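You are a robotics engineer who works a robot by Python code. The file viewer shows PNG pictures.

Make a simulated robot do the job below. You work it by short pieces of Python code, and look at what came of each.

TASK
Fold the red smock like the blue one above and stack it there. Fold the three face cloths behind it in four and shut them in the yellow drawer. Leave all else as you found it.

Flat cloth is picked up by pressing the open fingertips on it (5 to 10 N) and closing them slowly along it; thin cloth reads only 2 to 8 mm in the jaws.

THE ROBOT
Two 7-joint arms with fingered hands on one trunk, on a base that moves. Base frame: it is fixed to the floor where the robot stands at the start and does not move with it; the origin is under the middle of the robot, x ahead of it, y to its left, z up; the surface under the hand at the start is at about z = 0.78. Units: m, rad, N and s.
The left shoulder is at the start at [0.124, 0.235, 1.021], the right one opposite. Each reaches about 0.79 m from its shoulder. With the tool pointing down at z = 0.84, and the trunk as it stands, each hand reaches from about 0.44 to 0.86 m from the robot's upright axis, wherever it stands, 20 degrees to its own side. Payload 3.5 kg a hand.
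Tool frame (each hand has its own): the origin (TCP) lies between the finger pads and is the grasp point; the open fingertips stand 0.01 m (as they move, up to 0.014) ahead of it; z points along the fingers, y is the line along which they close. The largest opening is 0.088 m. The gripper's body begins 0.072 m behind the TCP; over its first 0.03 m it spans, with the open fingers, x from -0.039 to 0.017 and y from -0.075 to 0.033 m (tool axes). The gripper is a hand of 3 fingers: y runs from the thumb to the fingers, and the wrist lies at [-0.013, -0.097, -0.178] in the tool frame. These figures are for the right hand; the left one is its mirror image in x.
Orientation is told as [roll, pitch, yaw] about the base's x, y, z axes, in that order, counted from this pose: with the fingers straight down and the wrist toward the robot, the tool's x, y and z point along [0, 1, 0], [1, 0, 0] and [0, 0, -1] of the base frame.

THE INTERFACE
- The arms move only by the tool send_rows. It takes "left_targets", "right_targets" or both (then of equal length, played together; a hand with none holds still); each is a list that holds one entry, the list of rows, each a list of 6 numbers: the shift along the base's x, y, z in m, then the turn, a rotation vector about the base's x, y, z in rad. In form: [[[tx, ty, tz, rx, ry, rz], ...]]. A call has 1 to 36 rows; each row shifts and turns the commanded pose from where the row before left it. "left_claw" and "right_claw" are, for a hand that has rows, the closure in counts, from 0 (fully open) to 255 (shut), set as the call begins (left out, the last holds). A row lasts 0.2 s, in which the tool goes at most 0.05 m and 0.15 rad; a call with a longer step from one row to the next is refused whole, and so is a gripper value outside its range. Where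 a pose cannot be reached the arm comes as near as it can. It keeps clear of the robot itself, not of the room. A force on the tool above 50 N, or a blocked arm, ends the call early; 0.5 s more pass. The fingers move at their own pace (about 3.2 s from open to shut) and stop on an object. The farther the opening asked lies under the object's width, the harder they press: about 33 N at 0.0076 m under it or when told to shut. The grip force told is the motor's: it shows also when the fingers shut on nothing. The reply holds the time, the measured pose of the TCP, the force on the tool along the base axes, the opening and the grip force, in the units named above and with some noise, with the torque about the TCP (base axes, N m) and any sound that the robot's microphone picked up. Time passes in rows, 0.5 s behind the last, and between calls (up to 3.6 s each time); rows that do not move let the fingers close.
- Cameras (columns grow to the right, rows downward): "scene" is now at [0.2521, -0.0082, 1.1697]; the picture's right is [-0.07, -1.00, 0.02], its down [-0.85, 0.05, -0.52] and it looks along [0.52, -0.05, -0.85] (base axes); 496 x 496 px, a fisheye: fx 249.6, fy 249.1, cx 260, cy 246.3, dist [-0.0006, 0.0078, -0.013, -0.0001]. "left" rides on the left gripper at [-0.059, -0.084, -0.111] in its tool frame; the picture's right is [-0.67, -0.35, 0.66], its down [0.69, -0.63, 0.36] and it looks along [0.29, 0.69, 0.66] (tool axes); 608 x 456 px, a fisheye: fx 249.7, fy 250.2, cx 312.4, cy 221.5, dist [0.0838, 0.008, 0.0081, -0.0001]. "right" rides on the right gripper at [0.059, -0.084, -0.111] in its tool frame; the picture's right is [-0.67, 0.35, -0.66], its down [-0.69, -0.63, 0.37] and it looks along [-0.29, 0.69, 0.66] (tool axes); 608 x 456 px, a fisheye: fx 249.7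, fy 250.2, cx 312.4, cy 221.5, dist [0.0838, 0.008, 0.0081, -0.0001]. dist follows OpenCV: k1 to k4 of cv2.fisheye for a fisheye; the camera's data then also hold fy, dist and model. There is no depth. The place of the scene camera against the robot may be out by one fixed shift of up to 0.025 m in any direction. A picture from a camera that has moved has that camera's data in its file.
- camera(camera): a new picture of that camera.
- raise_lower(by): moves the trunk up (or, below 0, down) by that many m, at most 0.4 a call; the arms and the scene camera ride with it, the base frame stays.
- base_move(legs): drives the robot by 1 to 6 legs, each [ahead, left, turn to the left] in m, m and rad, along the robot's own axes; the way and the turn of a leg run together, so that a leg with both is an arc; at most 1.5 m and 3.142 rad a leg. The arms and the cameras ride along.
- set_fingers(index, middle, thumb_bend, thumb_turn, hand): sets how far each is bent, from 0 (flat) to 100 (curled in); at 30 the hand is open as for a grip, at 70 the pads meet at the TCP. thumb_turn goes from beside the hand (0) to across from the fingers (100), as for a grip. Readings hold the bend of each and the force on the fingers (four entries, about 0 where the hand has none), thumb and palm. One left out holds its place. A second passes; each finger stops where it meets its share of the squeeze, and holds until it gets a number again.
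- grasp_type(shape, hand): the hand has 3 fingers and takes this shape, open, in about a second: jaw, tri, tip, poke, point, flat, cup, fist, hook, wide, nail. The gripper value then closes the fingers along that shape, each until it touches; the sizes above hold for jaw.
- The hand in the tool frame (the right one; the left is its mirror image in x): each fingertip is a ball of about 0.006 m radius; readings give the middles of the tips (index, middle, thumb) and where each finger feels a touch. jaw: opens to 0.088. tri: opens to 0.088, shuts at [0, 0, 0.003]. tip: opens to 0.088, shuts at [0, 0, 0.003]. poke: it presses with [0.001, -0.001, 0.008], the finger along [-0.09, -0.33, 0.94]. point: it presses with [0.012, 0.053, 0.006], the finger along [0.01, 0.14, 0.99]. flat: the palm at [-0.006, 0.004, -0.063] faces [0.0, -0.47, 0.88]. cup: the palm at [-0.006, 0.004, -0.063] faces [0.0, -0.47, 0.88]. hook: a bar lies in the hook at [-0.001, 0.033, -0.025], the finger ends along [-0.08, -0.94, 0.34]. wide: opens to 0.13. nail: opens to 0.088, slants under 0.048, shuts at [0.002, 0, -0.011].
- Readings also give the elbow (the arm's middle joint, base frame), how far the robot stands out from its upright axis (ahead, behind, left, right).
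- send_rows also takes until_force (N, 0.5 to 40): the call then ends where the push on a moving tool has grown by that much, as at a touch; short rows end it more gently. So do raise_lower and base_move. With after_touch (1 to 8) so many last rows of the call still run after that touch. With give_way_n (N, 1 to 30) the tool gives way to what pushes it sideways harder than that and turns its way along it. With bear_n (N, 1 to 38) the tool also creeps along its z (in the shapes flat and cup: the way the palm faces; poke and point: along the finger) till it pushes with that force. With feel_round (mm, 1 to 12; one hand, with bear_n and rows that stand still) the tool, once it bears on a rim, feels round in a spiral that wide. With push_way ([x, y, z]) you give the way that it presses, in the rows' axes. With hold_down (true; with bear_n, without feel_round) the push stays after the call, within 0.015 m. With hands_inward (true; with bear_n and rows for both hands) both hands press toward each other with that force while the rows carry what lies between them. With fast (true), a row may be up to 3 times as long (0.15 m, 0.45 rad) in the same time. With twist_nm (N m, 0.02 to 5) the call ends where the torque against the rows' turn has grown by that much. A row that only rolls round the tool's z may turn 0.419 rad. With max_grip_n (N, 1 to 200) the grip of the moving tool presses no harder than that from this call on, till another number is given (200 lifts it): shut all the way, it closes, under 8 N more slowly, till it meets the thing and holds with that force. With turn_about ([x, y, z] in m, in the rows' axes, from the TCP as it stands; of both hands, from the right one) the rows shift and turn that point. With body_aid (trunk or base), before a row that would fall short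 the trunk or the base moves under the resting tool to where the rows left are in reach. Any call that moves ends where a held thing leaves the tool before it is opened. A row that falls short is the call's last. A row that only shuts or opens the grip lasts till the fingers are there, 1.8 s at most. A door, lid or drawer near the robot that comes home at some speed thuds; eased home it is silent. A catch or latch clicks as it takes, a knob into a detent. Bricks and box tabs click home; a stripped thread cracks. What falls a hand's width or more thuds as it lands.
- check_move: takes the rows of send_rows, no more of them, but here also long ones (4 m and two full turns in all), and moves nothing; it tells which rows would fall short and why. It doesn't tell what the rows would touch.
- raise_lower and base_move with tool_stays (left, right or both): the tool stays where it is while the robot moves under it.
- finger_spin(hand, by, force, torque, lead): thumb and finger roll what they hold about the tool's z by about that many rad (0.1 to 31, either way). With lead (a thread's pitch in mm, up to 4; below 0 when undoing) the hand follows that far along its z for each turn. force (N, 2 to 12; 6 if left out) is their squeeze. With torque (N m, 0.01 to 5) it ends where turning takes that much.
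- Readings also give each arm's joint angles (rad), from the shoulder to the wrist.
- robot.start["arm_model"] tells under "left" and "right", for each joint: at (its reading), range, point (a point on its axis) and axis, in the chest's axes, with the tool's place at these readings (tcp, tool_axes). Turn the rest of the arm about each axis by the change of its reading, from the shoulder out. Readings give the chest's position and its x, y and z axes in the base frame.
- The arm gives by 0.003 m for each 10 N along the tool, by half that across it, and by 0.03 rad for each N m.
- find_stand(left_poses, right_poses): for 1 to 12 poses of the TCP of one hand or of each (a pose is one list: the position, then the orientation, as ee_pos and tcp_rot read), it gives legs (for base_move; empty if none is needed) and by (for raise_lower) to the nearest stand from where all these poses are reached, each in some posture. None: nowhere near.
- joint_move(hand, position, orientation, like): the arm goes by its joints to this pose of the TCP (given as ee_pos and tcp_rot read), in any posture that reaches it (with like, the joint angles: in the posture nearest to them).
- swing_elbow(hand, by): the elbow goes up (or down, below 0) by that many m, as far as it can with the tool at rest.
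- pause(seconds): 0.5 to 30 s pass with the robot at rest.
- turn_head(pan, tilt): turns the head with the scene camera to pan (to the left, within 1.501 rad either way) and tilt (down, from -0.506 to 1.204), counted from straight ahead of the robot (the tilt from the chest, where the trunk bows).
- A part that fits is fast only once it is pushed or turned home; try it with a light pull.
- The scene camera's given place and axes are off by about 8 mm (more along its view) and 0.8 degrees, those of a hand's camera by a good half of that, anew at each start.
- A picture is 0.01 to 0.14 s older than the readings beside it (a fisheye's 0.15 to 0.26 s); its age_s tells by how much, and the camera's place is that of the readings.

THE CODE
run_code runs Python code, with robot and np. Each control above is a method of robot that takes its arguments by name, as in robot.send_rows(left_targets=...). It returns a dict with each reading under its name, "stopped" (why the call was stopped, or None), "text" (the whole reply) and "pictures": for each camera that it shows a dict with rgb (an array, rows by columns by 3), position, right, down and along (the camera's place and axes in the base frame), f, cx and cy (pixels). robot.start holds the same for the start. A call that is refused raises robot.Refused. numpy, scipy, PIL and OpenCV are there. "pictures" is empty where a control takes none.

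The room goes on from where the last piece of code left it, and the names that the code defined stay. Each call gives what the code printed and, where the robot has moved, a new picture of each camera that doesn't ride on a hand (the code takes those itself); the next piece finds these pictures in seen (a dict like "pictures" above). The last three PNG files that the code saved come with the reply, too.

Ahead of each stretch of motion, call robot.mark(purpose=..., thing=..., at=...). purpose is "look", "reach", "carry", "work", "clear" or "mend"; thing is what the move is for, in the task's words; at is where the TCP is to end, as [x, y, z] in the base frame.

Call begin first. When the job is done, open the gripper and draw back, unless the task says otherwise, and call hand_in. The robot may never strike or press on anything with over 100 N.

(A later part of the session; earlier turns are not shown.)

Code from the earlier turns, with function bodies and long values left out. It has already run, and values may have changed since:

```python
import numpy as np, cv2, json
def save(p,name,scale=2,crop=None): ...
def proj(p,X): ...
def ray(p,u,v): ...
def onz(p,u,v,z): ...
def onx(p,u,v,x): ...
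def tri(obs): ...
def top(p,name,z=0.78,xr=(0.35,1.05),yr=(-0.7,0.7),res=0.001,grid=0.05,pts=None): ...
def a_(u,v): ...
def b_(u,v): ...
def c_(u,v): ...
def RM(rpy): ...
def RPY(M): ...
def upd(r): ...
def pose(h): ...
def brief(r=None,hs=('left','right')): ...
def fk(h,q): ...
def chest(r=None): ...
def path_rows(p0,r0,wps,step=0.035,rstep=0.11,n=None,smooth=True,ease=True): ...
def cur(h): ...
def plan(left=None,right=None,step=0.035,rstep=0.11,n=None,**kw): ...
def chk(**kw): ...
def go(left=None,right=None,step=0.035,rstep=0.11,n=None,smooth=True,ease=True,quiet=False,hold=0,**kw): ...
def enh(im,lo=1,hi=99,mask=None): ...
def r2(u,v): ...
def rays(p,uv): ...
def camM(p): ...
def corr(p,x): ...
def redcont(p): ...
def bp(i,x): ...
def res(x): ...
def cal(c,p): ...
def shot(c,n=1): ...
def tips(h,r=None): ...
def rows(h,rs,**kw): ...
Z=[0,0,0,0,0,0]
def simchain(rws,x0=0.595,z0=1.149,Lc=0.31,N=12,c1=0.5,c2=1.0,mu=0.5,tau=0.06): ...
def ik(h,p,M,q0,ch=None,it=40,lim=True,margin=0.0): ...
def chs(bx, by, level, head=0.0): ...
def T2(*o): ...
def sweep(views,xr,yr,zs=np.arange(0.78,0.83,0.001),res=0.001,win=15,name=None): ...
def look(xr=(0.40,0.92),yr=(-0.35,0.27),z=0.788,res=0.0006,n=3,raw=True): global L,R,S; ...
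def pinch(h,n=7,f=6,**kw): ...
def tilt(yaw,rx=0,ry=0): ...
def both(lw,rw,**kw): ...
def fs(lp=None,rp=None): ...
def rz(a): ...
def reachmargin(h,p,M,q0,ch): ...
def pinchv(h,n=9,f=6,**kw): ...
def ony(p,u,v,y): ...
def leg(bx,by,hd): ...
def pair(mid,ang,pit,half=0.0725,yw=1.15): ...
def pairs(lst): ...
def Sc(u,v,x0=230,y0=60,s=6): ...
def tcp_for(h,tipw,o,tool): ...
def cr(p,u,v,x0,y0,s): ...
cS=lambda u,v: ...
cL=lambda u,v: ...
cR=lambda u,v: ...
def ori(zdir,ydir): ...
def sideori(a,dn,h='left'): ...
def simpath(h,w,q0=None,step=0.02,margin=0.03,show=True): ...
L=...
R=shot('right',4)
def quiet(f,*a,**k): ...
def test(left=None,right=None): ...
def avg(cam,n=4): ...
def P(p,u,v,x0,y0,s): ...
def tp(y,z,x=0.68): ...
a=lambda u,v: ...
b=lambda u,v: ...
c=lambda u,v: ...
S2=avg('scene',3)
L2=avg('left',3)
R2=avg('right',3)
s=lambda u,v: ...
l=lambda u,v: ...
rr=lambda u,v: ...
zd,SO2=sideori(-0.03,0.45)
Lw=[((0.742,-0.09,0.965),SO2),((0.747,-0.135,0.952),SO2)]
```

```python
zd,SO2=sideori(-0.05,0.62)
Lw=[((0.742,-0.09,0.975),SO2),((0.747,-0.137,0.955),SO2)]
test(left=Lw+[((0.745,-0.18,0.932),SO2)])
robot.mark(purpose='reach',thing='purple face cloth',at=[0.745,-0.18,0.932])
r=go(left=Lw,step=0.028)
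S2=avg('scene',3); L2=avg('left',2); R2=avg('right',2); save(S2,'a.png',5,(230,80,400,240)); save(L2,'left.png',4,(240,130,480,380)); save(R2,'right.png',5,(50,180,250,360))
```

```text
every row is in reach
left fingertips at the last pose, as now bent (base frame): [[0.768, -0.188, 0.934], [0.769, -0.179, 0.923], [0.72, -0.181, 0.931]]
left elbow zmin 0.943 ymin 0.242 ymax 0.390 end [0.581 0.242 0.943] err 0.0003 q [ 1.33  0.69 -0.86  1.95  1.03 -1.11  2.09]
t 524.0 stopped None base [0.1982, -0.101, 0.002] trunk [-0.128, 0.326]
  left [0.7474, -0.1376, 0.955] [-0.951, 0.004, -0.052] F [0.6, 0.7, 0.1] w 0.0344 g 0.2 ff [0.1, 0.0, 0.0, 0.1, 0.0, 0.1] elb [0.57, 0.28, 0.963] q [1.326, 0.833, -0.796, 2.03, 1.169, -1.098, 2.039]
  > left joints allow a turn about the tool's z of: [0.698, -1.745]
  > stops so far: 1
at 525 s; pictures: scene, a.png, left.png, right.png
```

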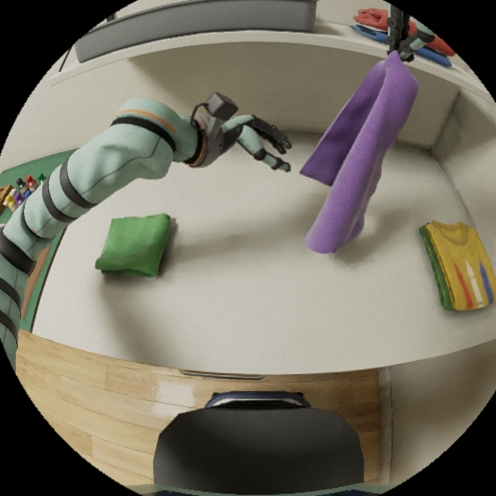

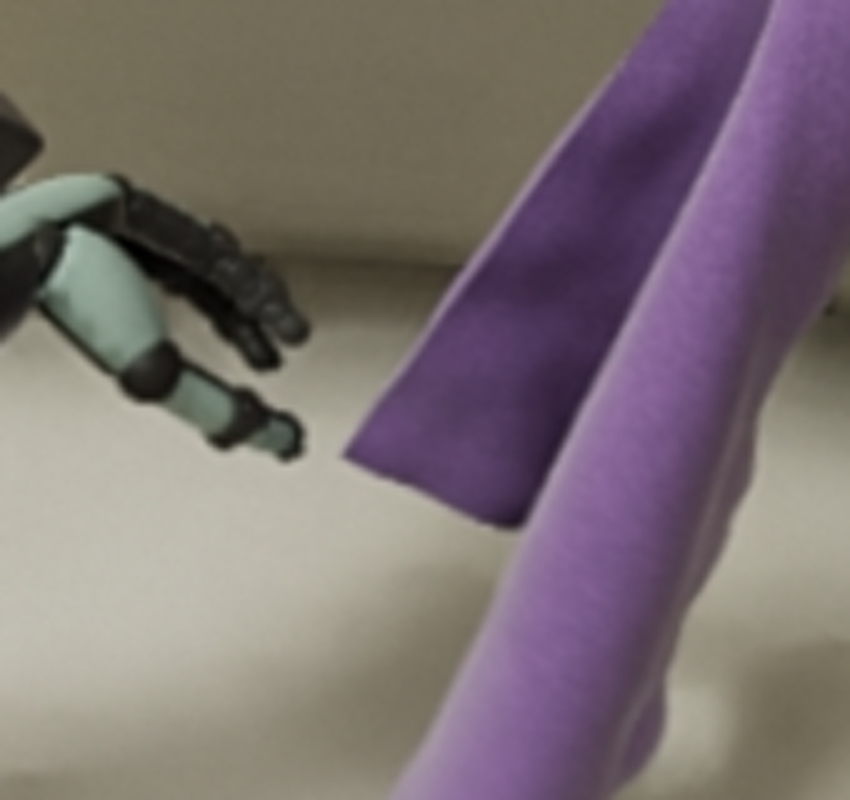

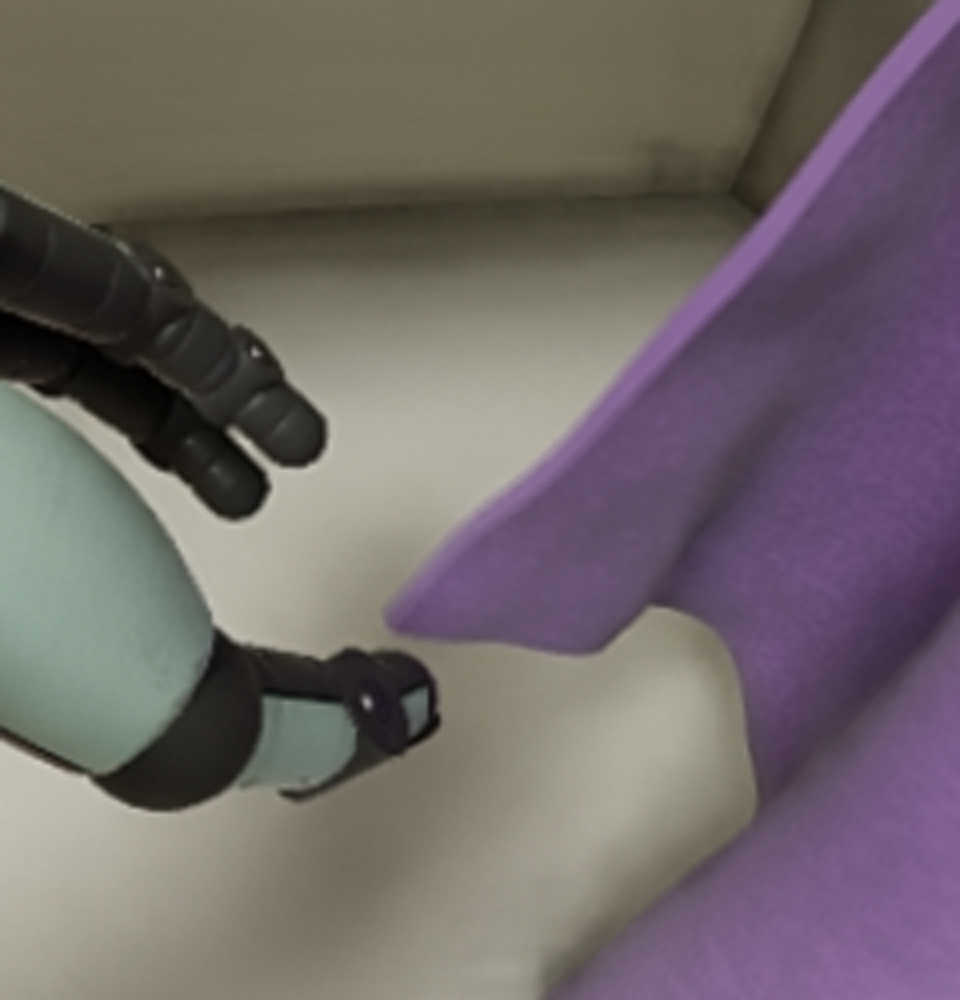

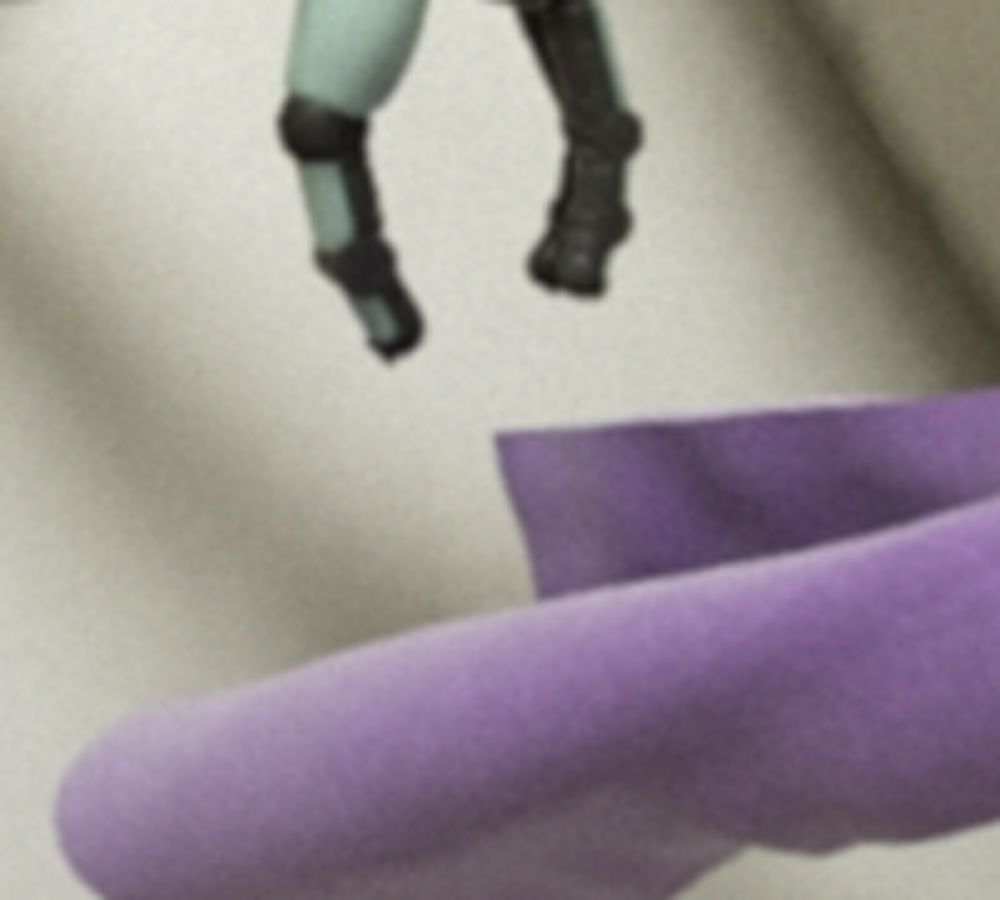

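```python
s=lambda u,v:P(S2,u,v,230,80,5); l=lambda u,v:P(L2,u,v,240,130,4); rr=lambda u,v:P(R2,u,v,50,180,5)
print('corner LR',T2(l(386,620),rr(497,436)),'SL',T2(s(343,457),l(386,620)))
print('thumb check',T2(l(405,685),rr(397,330)),T2(s(282,438),l(405,685)),tips('left')[2])
print('hem',T2(s(510,527),l(590,655)))
for i in range(3):
    p=shot('left'); im=p['rgb'].astype(int); m=(im[...,2]-im[...,1]>25)&(im[...,0]-im[...,1]>12); m[:, :300]=0; m[310:]=0; m[:200]=0
    ys,xs=np.nonzero(m); k=xs.argmin(); print(xs[k],ys[k])
```

```text
corner LR (array([ 0.7569, -0.1684,  0.9144]), array([0.0032, 0.0032])) SL (array([ 0.762 , -0.1712,  0.9137]), array([0.0015, 0.0015]))
thumb check (array([ 0.7254, -0.1431,  0.9527]), array([0.0016, 0.0016])) (array([ 0.7291, -0.1461,  0.9495]), array([0.0005, 0.0005])) [ 0.72263709 -0.13812734  0.95454164]
hem (array([ 0.7498, -0.229 ,  0.8937]), array([0.0037, 0.0037]))
339 285
339 285
339 286
at 525 s; pictures: none, as the robot has not moved
```

```python
r=go(left=[((0.752,-0.16,0.935),None),((0.751,-0.183,0.926),None)],step=0.012,quiet=True)
r=rows('left',[Z]*6,left_claw=255,max_grip_n=20)
S2=avg('scene',3); L2=avg('left',2); R2=avg('right',2); save(S2,'a.png',5,(230,80,400,240)); save(L2,'left.png',4,(240,130,480,380)); save(R2,'right.png',5,(50,180,250,360))
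```

```text
t 529.2 stopped None base [0.1982, -0.101, 0.002] trunk [-0.128, 0.326]
  left [0.7505, -0.1834, 0.9261] [-0.951, 0.004, -0.052] F [0.1, -0.5, -1.0] w 0.0 g 20.6 ff [0.0, 0.0, 0.0, 0.1, 0.0, 0.1] elb [0.581, 0.238, 0.939] q [1.319, 0.67, -0.853, 1.939, 1.026, -1.11, 2.075]
  > left_mean force: [0.09, -0.53, -1.01]
  > right_mean force: [1.08, 2.29, -0.84]
  > left joints allow a turn about the tool's z of: [6.283, -1.745]
  > stops so far: 1
at 529 s; pictures: scene, a.png, left.png, right.png
```

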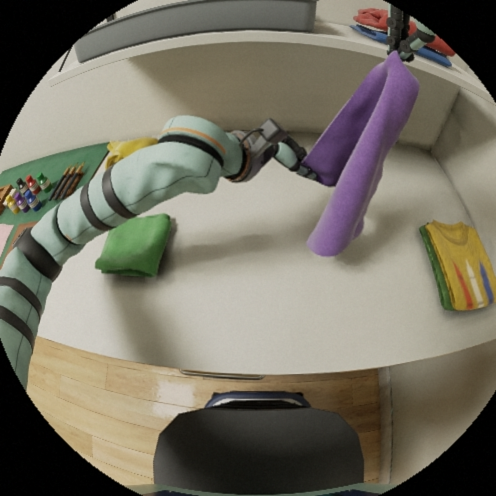

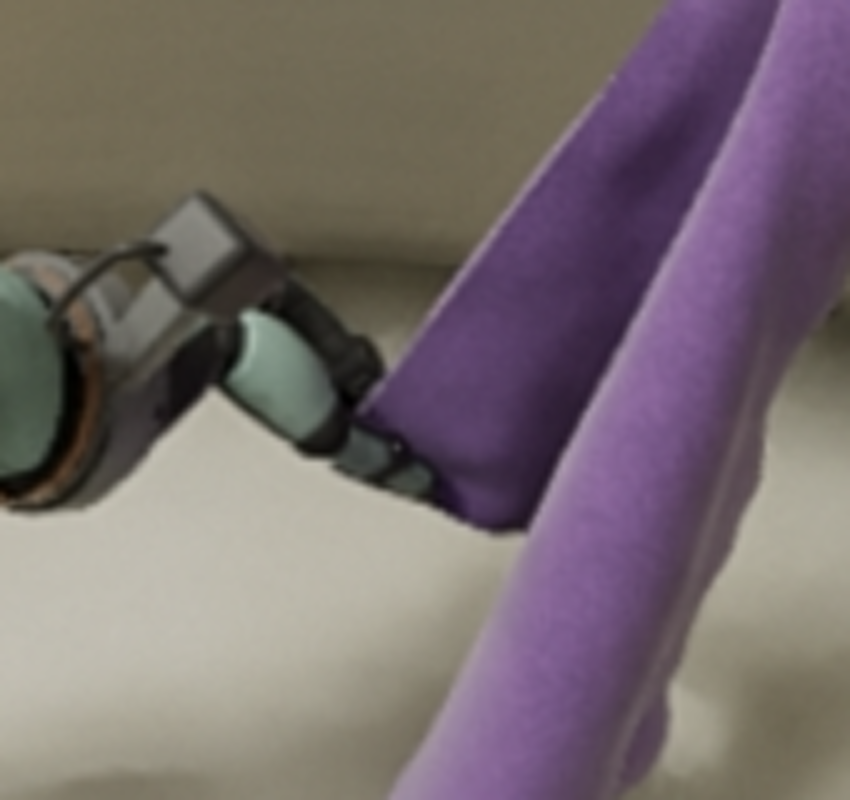

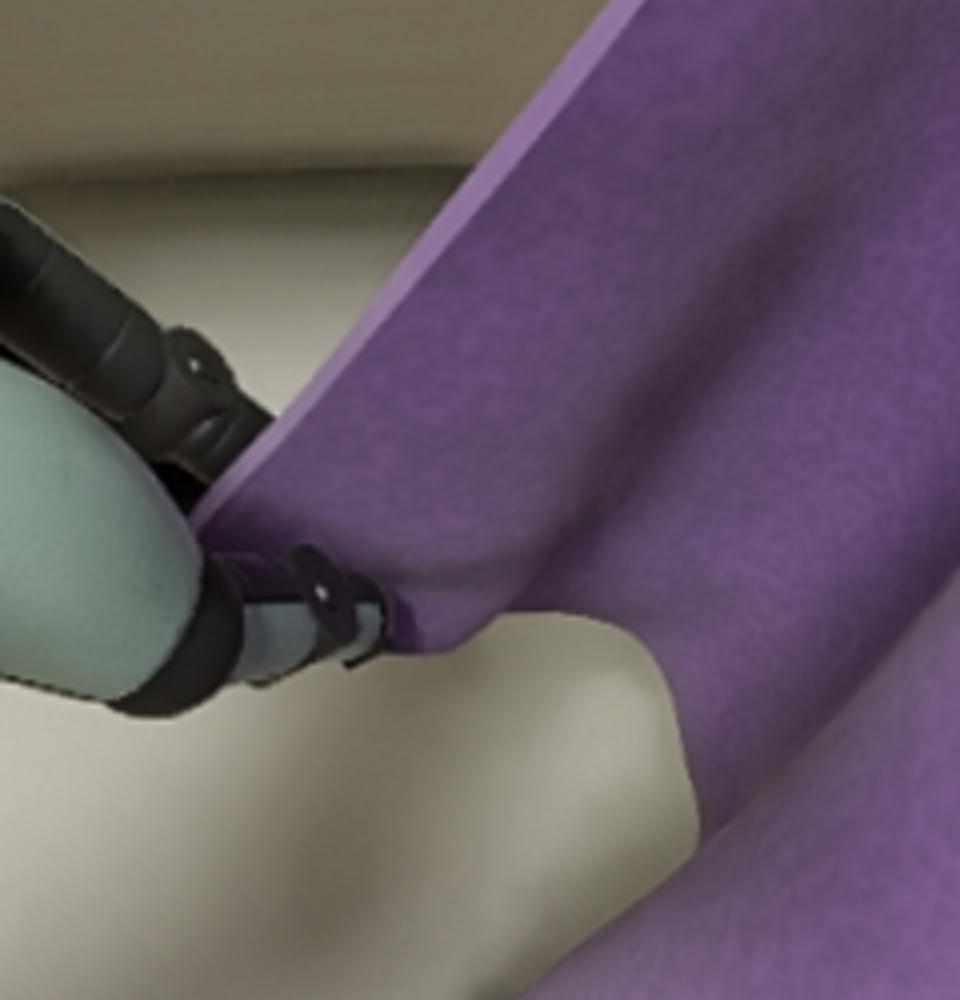

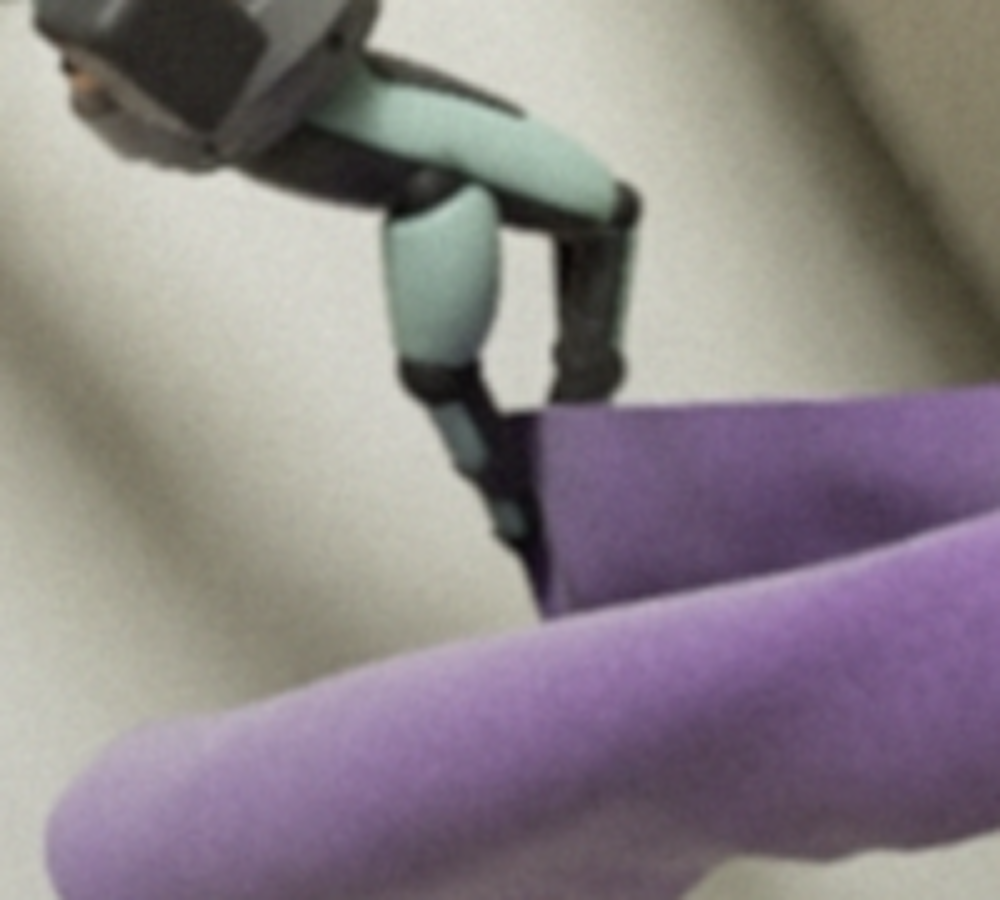

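```python
Lw=[((0.72,-0.135,0.98),tilt(-0.05,-0.65,-0.05)),((0.68,-0.13,1.04),tilt(0,-0.4,-0.1)),((0.65,-0.145,1.08),tilt(0,-0.2,-0.1))]
Rw=[((0.695,-0.285,1.135),tilt(0.55,0,-0.25)),((0.67,-0.335,1.115),tilt(0.8,0,-0.2)),((0.65,-0.365,1.08),tilt(1.0,0,-0.1))]
Lw2=[((0.65,-0.145,1.04),tilt(0,-0.2,-0.1)),((0.76,-0.145,0.92),tilt(0,-0.2,-0.1)),((0.86,-0.145,0.835),tilt(0,-0.2,-0.15)),((0.895,-0.145,0.81),tilt(0,-0.2,-0.15))]
Rw2=[((0.65,-0.365,1.04),tilt(1.0,0,-0.1)),((0.76,-0.365,0.92),tilt(1.0,0,-0.1)),((0.86,-0.365,0.835),tilt(1.0,0,-0.15)),((0.895,-0.365,0.81),tilt(1.0,0,-0.15))]
test(left=Lw,right=Rw); test(left=Lw+Lw2,right=Rw+Rw2)
```

```text
every row is in reach
left fingertips at the last pose, as now bent (base frame): [[0.653, -0.151, 1.078], [0.65, -0.136, 1.075], [0.641, -0.144, 1.076]]
right fingertips at the last pose, as now bent (base frame): [[0.646, -0.36, 1.077], [0.652, -0.376, 1.081], [0.649, -0.367, 1.078]]
left elbow zmin 0.948 ymin 0.181 ymax 0.255 end [0.582 0.181 1.193] err 0.0002 q [ 2.22  0.75 -1.09  1.99  2.04 -2.06  2.49]
right elbow zmin 1.115 ymin -0.617 ymax -0.543 end [ 0.398 -0.617  1.117] err 0.0000 q [ 1.24  1.73 -0.3   1.99  2.58 -1.57  0.25]
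every row is in reach
left fingertips at the last pose, as now bent (base frame): [[0.898, -0.151, 0.808], [0.895, -0.136, 0.805], [0.886, -0.144, 0.805]]
right fingertips at the last pose, as now bent (base frame): [[0.891, -0.36, 0.807], [0.897, -0.376, 0.811], [0.893, -0.368, 0.808]]
left elbow zmin 0.948 ymin 0.139 ymax 0.255 end [0.613 0.139 0.983] err 0.0003 q [ 1.6   0.42 -1.21  1.19  1.   -1.24  1.69]
right elbow zmin 0.949 ymin -0.621 ymax -0.509 end [ 0.547 -0.509  0.949] err 0.0000 q [ 1.19  0.91 -0.57  1.11  1.89 -1.3  -0.46]
at 529 s; pictures: scene
```

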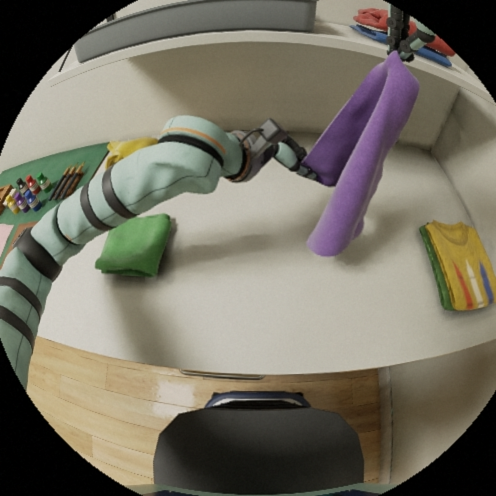

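```python
for (x,dy,yaw,rx) in ((0.68,0.01,1.0,0),(0.68,0.01,0.7,0),(0.68,0.01,0.7,-0.2),(0.68,0.01,1.0,-0.2),(0.70,0.015,0.9,-0.2)):
    Rw=[((0.70,-0.285,1.135),tilt(0.5,rx*0.3,-0.25)),((x+0.01,-0.33+dy,1.115),tilt(yaw*0.8,rx*0.6,-0.2)),((x,-0.365+dy,1.08),tilt(yaw,rx,-0.1)),((x,-0.365+dy,1.04),tilt(yaw,rx,-0.1)),((0.78,-0.365+dy,0.92),tilt(yaw,rx,-0.1))]
    print(x,dy,yaw,rx,quiet(simpath,'right',Rw)[1].strip())
```

```text
0.68 0.01 1.0 0 right elbow zmin 1.004 ymin -0.612 ymax -0.543 end [ 0.486 -0.583  1.004] err 0.0000 q [ 1.11  1.27 -0.47  1.73  2.06 -1.44  0.02]
0.68 0.01 0.7 0 right elbow zmin 1.025 ymin -0.615 ymax -0.543 end [ 0.472 -0.594  1.025] err 0.0000 q [ 1.13  1.37 -0.57  1.86  1.84 -1.27  0.39]
0.68 0.01 0.7 -0.2 right elbow zmin 1.033 ymin -0.603 ymax -0.541 end [ 0.492 -0.582  1.033] err 0.0000 q [ 1.25  1.32 -0.67  1.9   1.75 -1.48  0.52]
0.68 0.01 1.0 -0.2 right elbow zmin 1.017 ymin -0.599 ymax -0.541 end [ 0.503 -0.572  1.017] err 0.0000 q [ 1.23  1.25 -0.58  1.77  1.97 -1.59  0.17]
0.7 0.015 0.9 -0.2 right elbow zmin 1.019 ymin -0.592 ymax -0.541 end [ 0.501 -0.574  1.019] err 0.0003 q [ 1.23  1.26 -0.6   1.82  1.89 -1.56  0.29]
at 529 s; pictures: none, as the robot has not moved
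```

```python
Lw=[((0.725,-0.135,0.98),tilt(-0.05,-0.65,-0.05)),((0.695,-0.125,1.04),tilt(0,-0.4,-0.1)),((0.68,-0.14,1.085),tilt(0,-0.2,-0.1))]
Rw=[((0.70,-0.28,1.135),tilt(0.55,-0.05,-0.25)),((0.69,-0.327,1.118),tilt(0.8,-0.12,-0.2)),((0.68,-0.358,1.085),tilt(1.0,-0.2,-0.1))]
for a,b in zip(Lw,Rw): print(np.linalg.norm(np.subtract(a[0],b[0])))
robot.mark(purpose='work',thing='purple face cloth',at=[0.68,-0.358,1.085])
r=go(left=Lw,right=Rw,step=0.02)
for i in range(3): shot('scene')
S2=avg('scene',2); L2=avg('left',1); R2=avg('right',1); save(S2,'a.png',2); save(L2,'left.png',2); save(R2,'right.png',2)
```

```text
0.21371710273162514
0.21659409040876443
0.21799999999999997
t 532.0 stopped None base [0.1982, -0.101, 0.002] trunk [-0.128, 0.326]
  left [0.6804, -0.1401, 1.0849] [-0.197, -0.103, 0.005] F [-0.1, -0.6, -2.5] w 0.0 g 20.7 ff [0.0, 0.0, 0.0, 0.1, 0.0, 0.0] elb [0.583, 0.187, 1.188] q [2.189, 0.761, -1.084, 1.925, 1.988, -2.028, 2.379]
  right [0.6803, -0.3576, 1.0851] [-0.187, 0.115, 0.991] F [4.2, 0.4, 0.0] w 0.0 g 32.8 ff [0.1, 0.0, 0.1, 0.0, 0.1, 0.1] elb [0.463, -0.59, 1.114] q [1.566, 1.508, -0.511, 1.922, 2.499, -1.929, 0.497]
  > left joints allow a turn about the tool's z of: [2.443, -1.047]
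  > right joints allow a turn about the tool's z of: [2.094, -0.524]
  > stops so far: 1
at 533 s; pictures: scene, a.png, left.png, right.png
```

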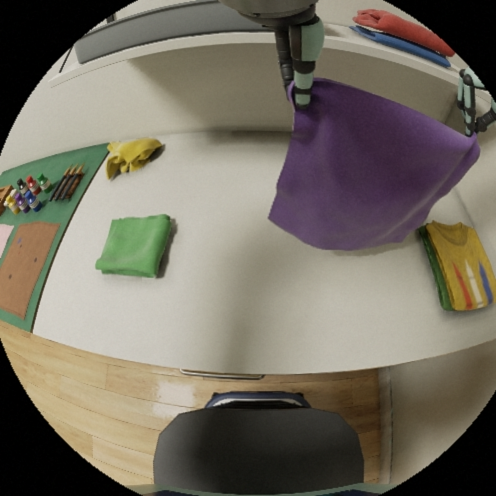

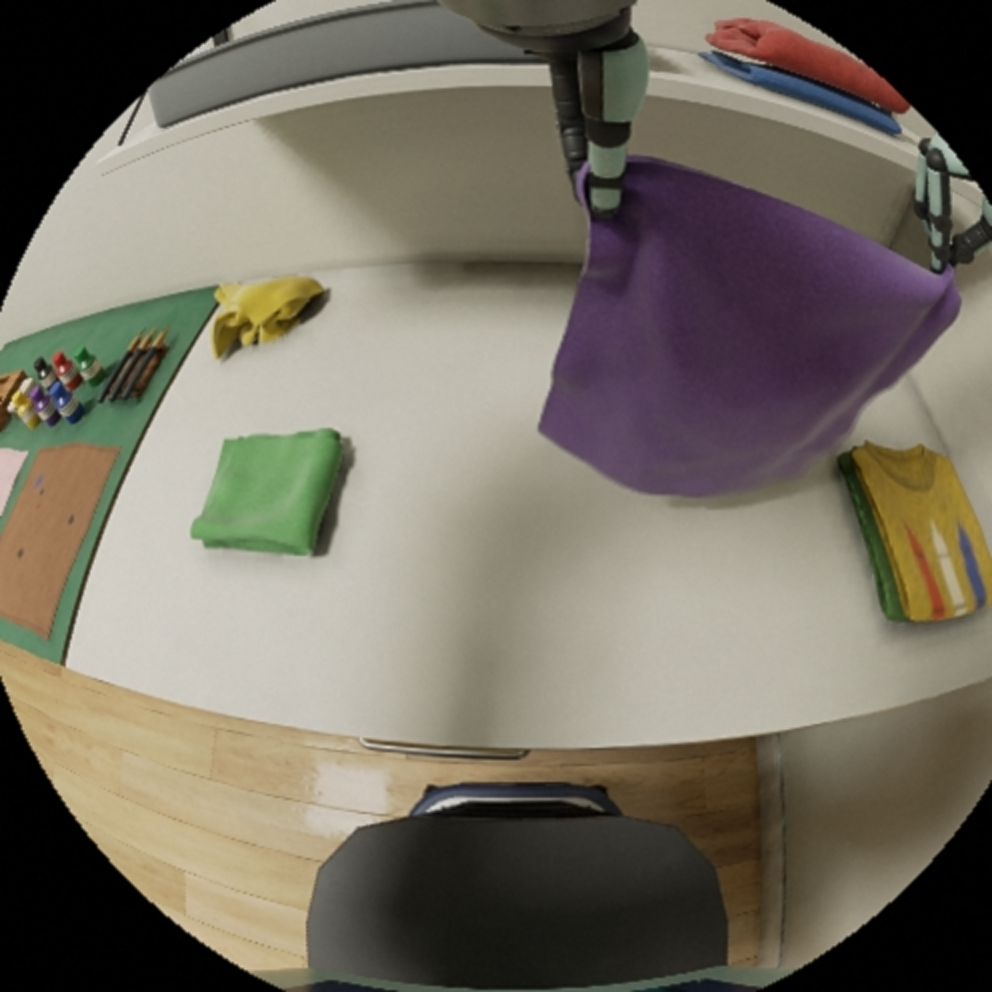

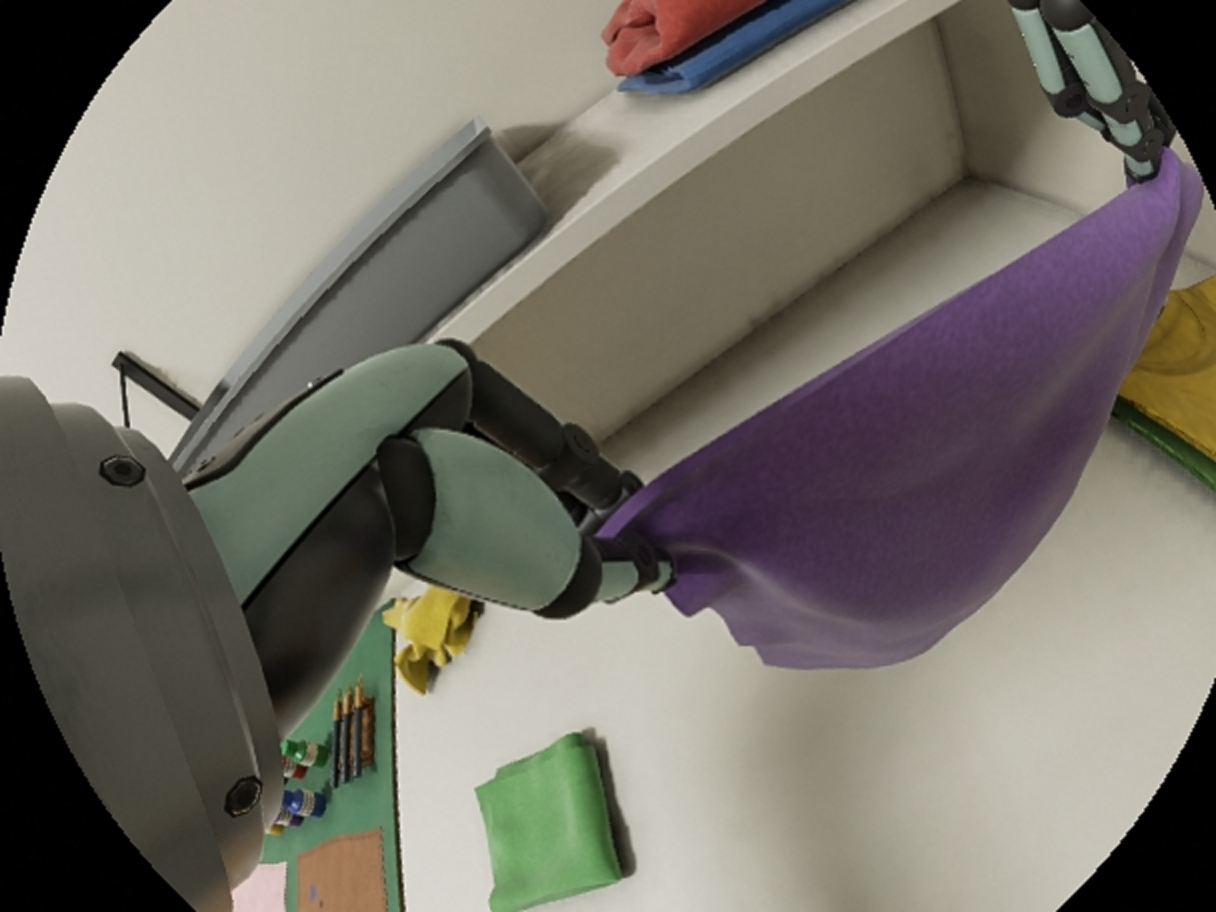

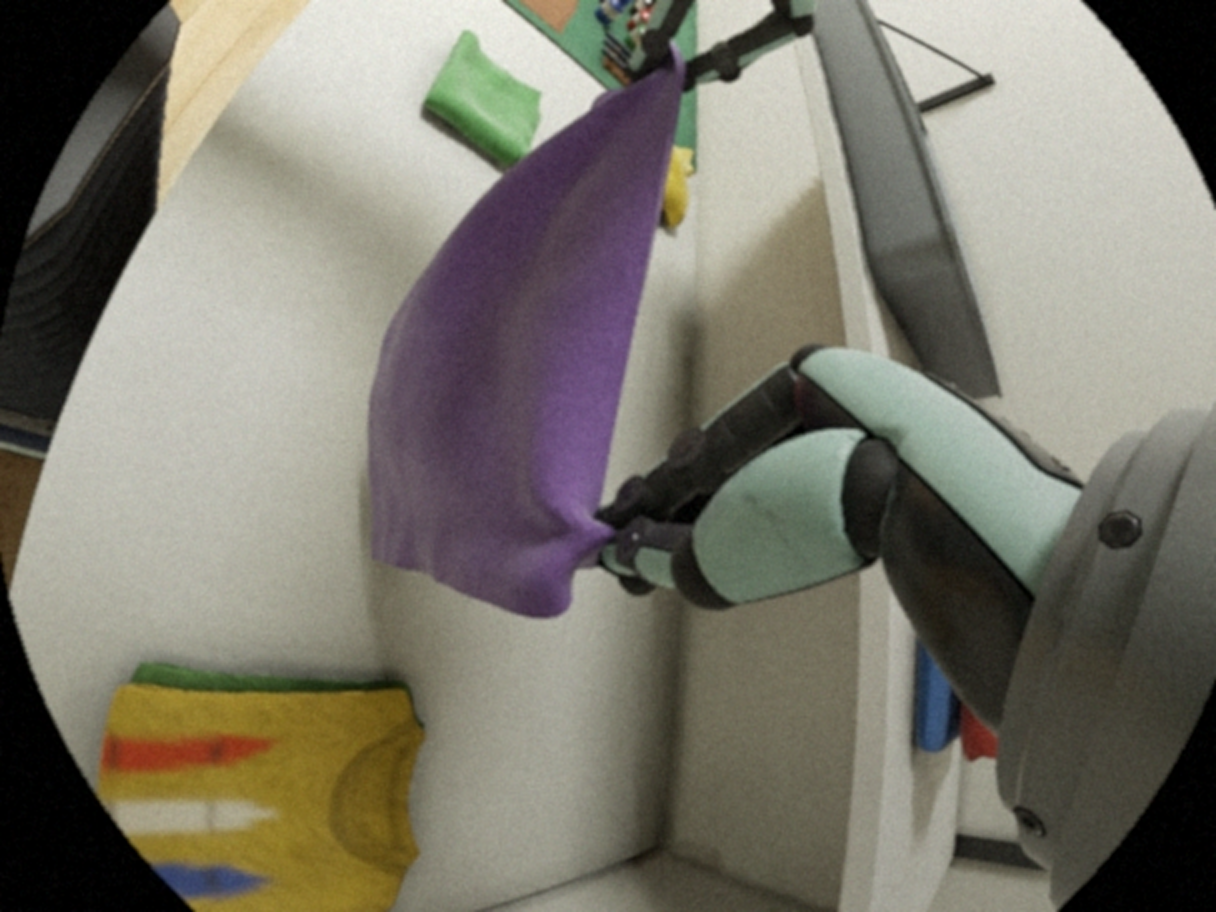

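```python
robot.mark(purpose='work',thing='purple face cloth',at=[0.68,-0.358,1.085])
r=robot.base_move(legs=[leg(0.05,-0.08,0)],tool_stays='both'); upd(r); brief()
def pair(path,yl,yr,ol,orr):
    return [((x,yl,z),ol(i) if callable(ol) else ol) for i,(x,z) in enumerate(path)],[((x,yr,z),orr(i) if callable(orr) else orr) for i,(x,z) in enumerate(path)]
path=[(0.70,1.055),(0.665,1.02),(0.57,0.93),(0.50,0.865),(0.465,0.84)]
Lw,Rw=pair(path,-0.14,-0.36,lambda i:tilt(0,-0.2,[-0.1,-0.1,0,0.05,0.1][i]),lambda i:tilt(1.0,-0.2,[-0.1,-0.1,0,0.05,0.1][i]))
test(left=Lw,right=Rw)
```

```text
t 536.4 stopped None base [0.0553, -0.0825, 0.003] trunk [-0.129, 0.326]
  left [0.6811, -0.1399, 1.0837] [-0.197, -0.103, 0.005] F [-0.6, -1.3, -2.3] w 0.0 g 20.0 ff [0.1, 0.0, 0.1, 0.0, 0.0, 0.0] elb [0.459, 0.153, 1.138] q [2.053, 0.534, -0.99, 1.309, 1.656, -1.845, 1.817]
  right [0.6811, -0.3578, 1.0845] [-0.187, 0.115, 0.991] F [1.5, 0.2, 1.0] w 0.0 g 33.0 ff [0.1, 0.0, 0.1, 0.0, 0.1, 0.0] elb [0.403, -0.497, 1.104] q [1.726, 1.131, -0.625, 1.255, 2.272, -2.063, 0.19]
  > stops so far: 1
every row is in reach
left fingertips at the last pose, as now bent (base frame): [[0.466, -0.145, 0.838], [0.463, -0.131, 0.836], [0.454, -0.138, 0.838]]
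right fingertips at the last pose, as now bent (base frame): [[0.459, -0.356, 0.838], [0.466, -0.37, 0.844], [0.462, -0.362, 0.84]]
left elbow zmin 1.033 ymin 0.150 ymax 0.194 end [0.47  0.183 1.033] err 0.0002 q [ 1.74  0.55 -1.33  2.16  1.55 -1.94  2.67]
right elbow zmin 1.032 ymin -0.611 ymax -0.494 end [ 0.236 -0.611  1.044] err 0.0002 q [ 0.6   1.61 -0.31  2.28  2.   -1.31  0.22]
at 537 s; pictures: scene
```

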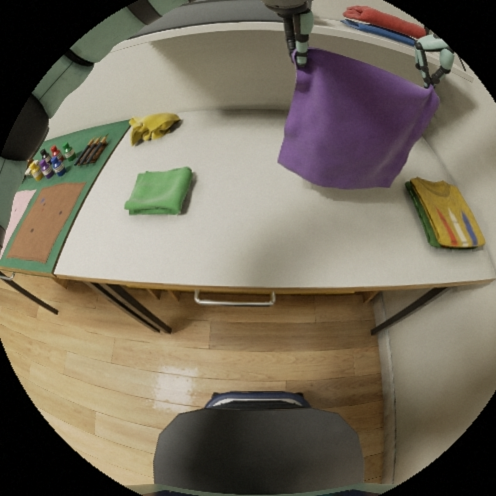

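```python
path=[(0.715,1.06),(0.69,1.022),(0.59,0.93),(0.52,0.865),(0.48,0.835)]
Lw,Rw=pair(path,-0.14,-0.36,lambda i:tilt(0,-0.2,[-0.1,-0.1,0,0.05,0.1][i]),lambda i:tilt(1.0,-0.2,[-0.1,-0.1,0,0.05,0.1][i]))
robot.mark(purpose='work',thing='purple face cloth',at=[0.48,-0.36,0.835])
r=go(left=Lw,right=Rw,step=0.022)
look((0.42,0.85),(-0.5,0.0),0.785)
```

```text
t 541.1 stopped None base [0.0555, -0.0825, 0.003] trunk [-0.129, 0.326]
  left [0.4794, -0.139, 0.8358] [-0.201, 0.101, -0.007] F [-0.5, -2.0, 0.0] w 0.0 g 20.6 ff [0.0, 0.1, 0.0, 0.1, 0.0, 0.0] elb [0.468, 0.189, 1.03] q [1.719, 0.56, -1.326, 2.129, 1.524, -1.913, 2.616]
  right [0.4792, -0.3588, 0.8358] [-0.023, 0.225, 0.997] F [0.9, 2.6, 1.0] w 0.0 g 33.2 ff [0.1, 0.1, 0.1, 0.0, 0.0, 0.0] elb [0.246, -0.608, 1.034] q [0.665, 1.56, -0.36, 2.239, 1.986, -1.358, 0.236]
  > left joints allow a turn about the tool's z of: [3.142, -0.349]
  > right joints allow a turn about the tool's z of: [1.571, -1.396]
  > stops so far: 1
at 541 s; pictures: scene, a.png, left.png, right.png
```

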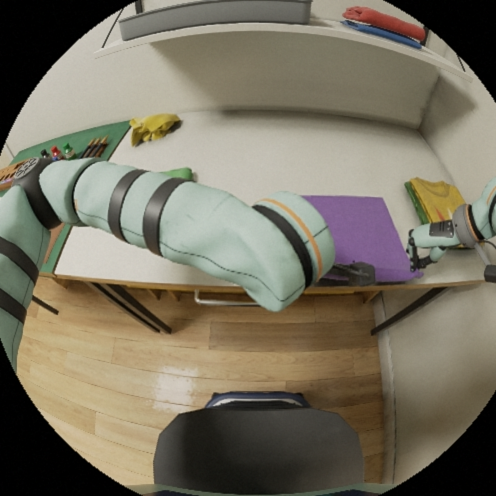

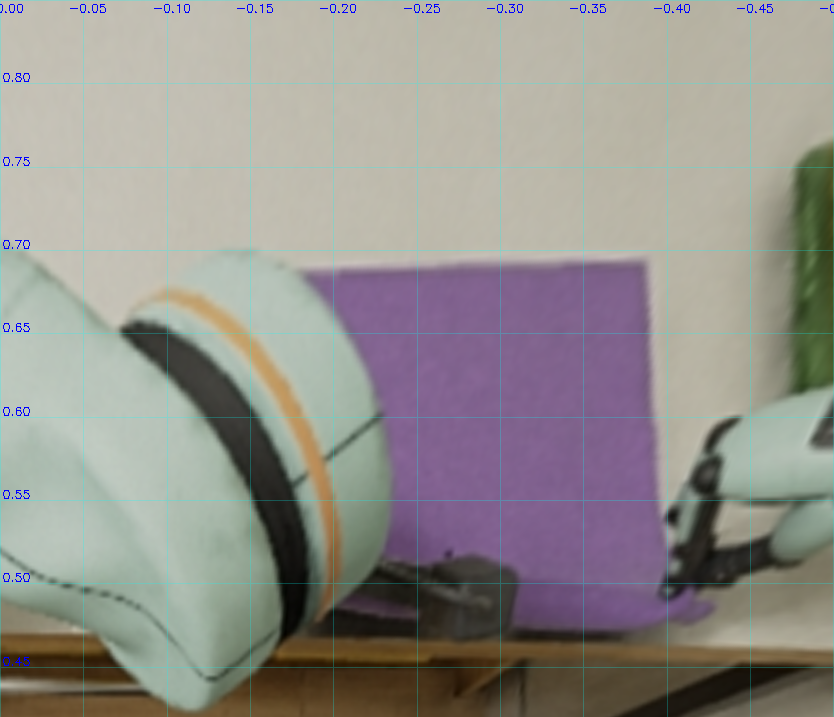

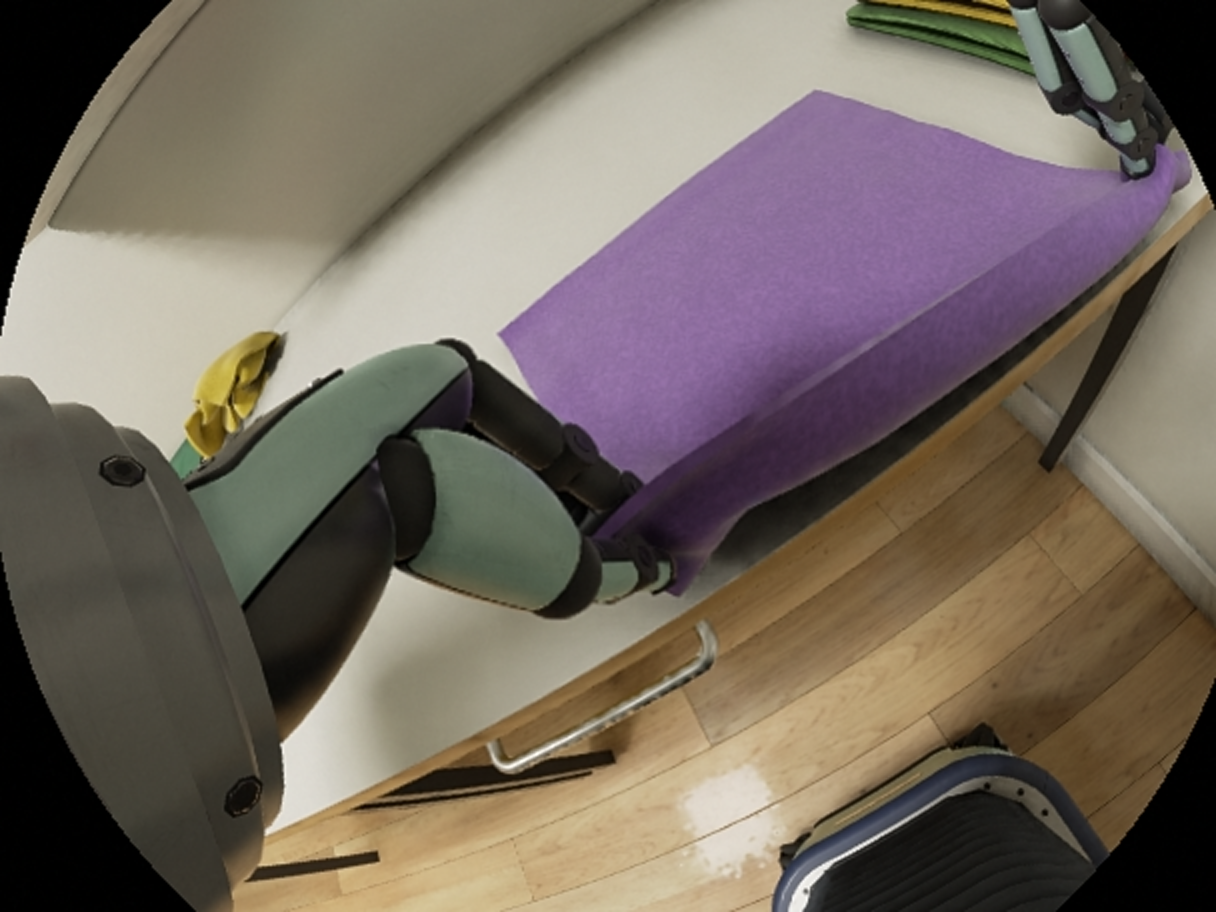

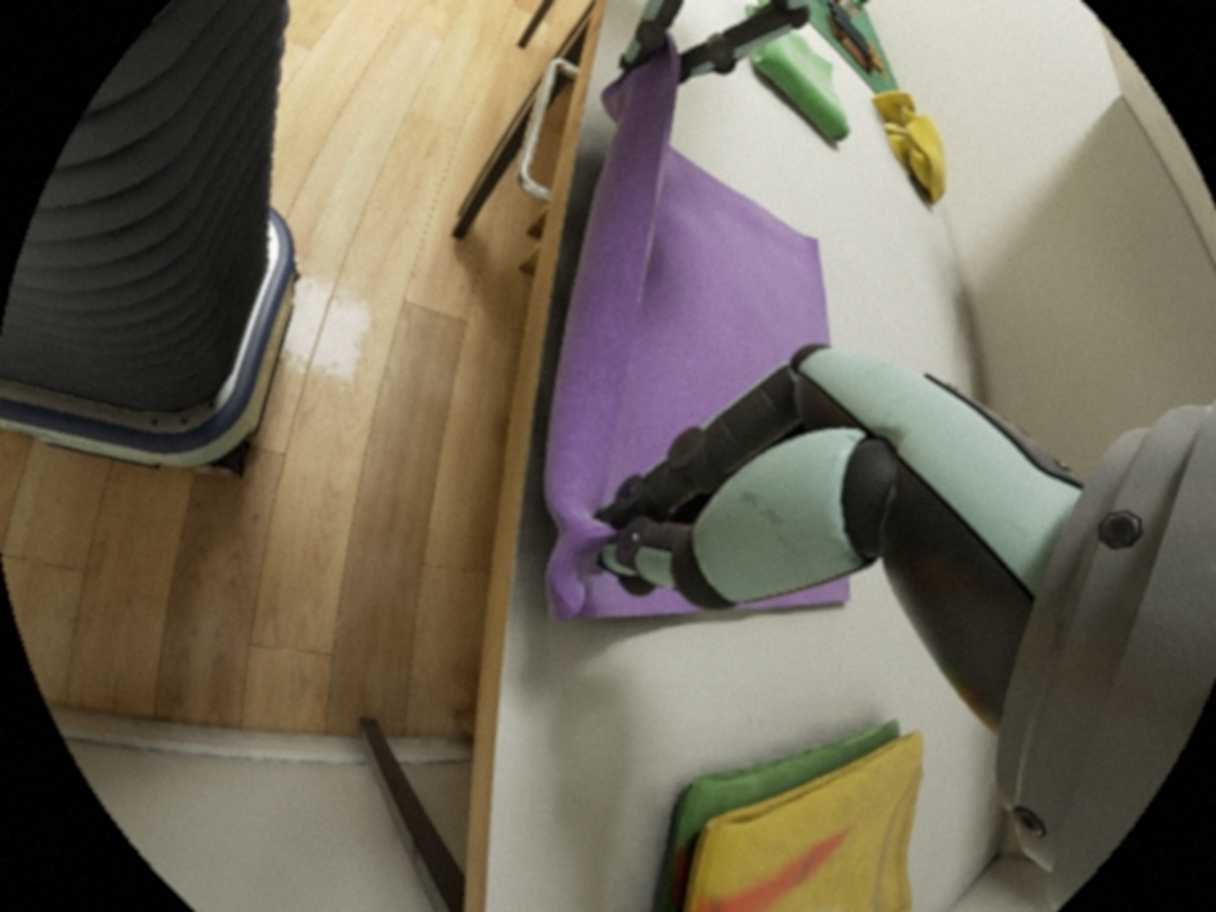

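```python
print('FL',onz(L,498/2,335/2,0.786),onz(R,818/2,239/2,0.786),T2((L,498,335,2),(R,818,239,2)))
print('FR',onz(L,815/2,91/2,0.786),onz(R,850/2,600/2,0.786),T2((L,815,91,2),(R,850,600,2)))
print('right edge',onz(R,620/2,616/2,0.787),'left edge',onz(R,672/2,150/2,0.787))
print('held left corner',T2((L,598,537,2),(R,672,40,2)))
save(L,'left.png',5,(270,220,400,320)); save(R,'right.png',5,(250,220,380,330))
```

```text
FL [ 0.69154747 -0.10921253  0.786     ] [ 0.70082853 -0.09770158  0.786     ] (array([ 0.6842, -0.1113,  0.7934]), array([0.0017, 0.0017]))
FR [ 0.69717583 -0.38600411  0.786     ] [ 0.70464969 -0.38304577  0.786     ] (array([ 0.6934, -0.3825,  0.7906]), array([0.0014, 0.0014]))
right edge [ 0.51990733 -0.39066803  0.787     ] left edge [ 0.54084576 -0.11362985  0.787     ]
held left corner (array([ 0.4814, -0.1366,  0.8566]), array([0.002, 0.002]))
at 541 s; pictures: left.png, right.png
```

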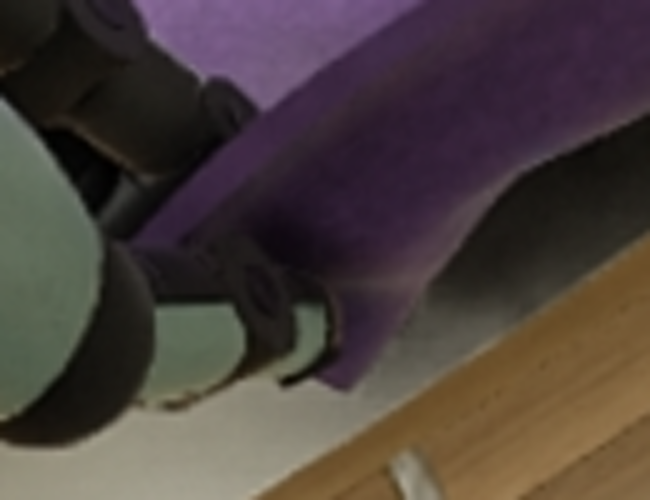

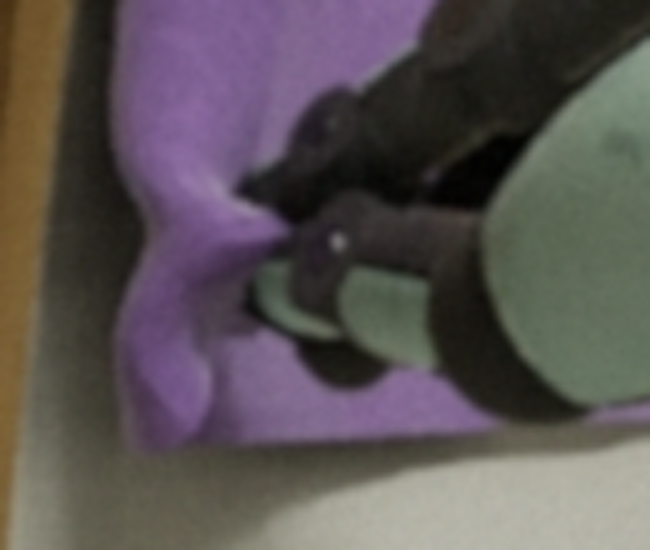

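```python
Lw=[((0.505,-0.134,0.868),tilt(0,-0.2,0.1)),((0.56,-0.127,0.885),tilt(0,-0.2,0.2)),((0.62,-0.121,0.865),tilt(0,-0.2,0.3)),((0.655,-0.118,0.832),tilt(0,-0.2,0.4)),((0.667,-0.117,0.812),tilt(0,-0.2,0.45))]
Rw=[((0.507,-0.351,0.868),tilt(1.0,-0.2,0.1)),((0.566,-0.343,0.885),tilt(1.05,-0.15,0.1)),((0.632,-0.337,0.865),tilt(1.1,-0.1,0.1)),((0.672,-0.333,0.832),tilt(1.15,-0.05,0.1)),((0.686,-0.332,0.812),tilt(1.2,0,0.1))]
test(left=Lw,right=Rw)
```

```text
every row is in reach
left fingertips at the last pose, as now bent (base frame): [[0.667, -0.123, 0.81], [0.664, -0.109, 0.808], [0.656, -0.116, 0.813]]
right fingertips at the last pose, as now bent (base frame): [[0.68, -0.33, 0.809], [0.691, -0.343, 0.812], [0.685, -0.335, 0.81]]
left elbow zmin 0.997 ymin 0.149 ymax 0.207 end [0.466 0.149 0.997] err 0.0000 q [ 1.63  0.4  -1.07  1.05  1.75 -1.64  1.5 ]
right elbow zmin 0.952 ymin -0.605 ymax -0.484 end [ 0.402 -0.484  0.952] err 0.0000 q [ 1.21  0.89 -0.54  1.11  2.14 -1.72 -0.34]
at 541 s; pictures: scene
```

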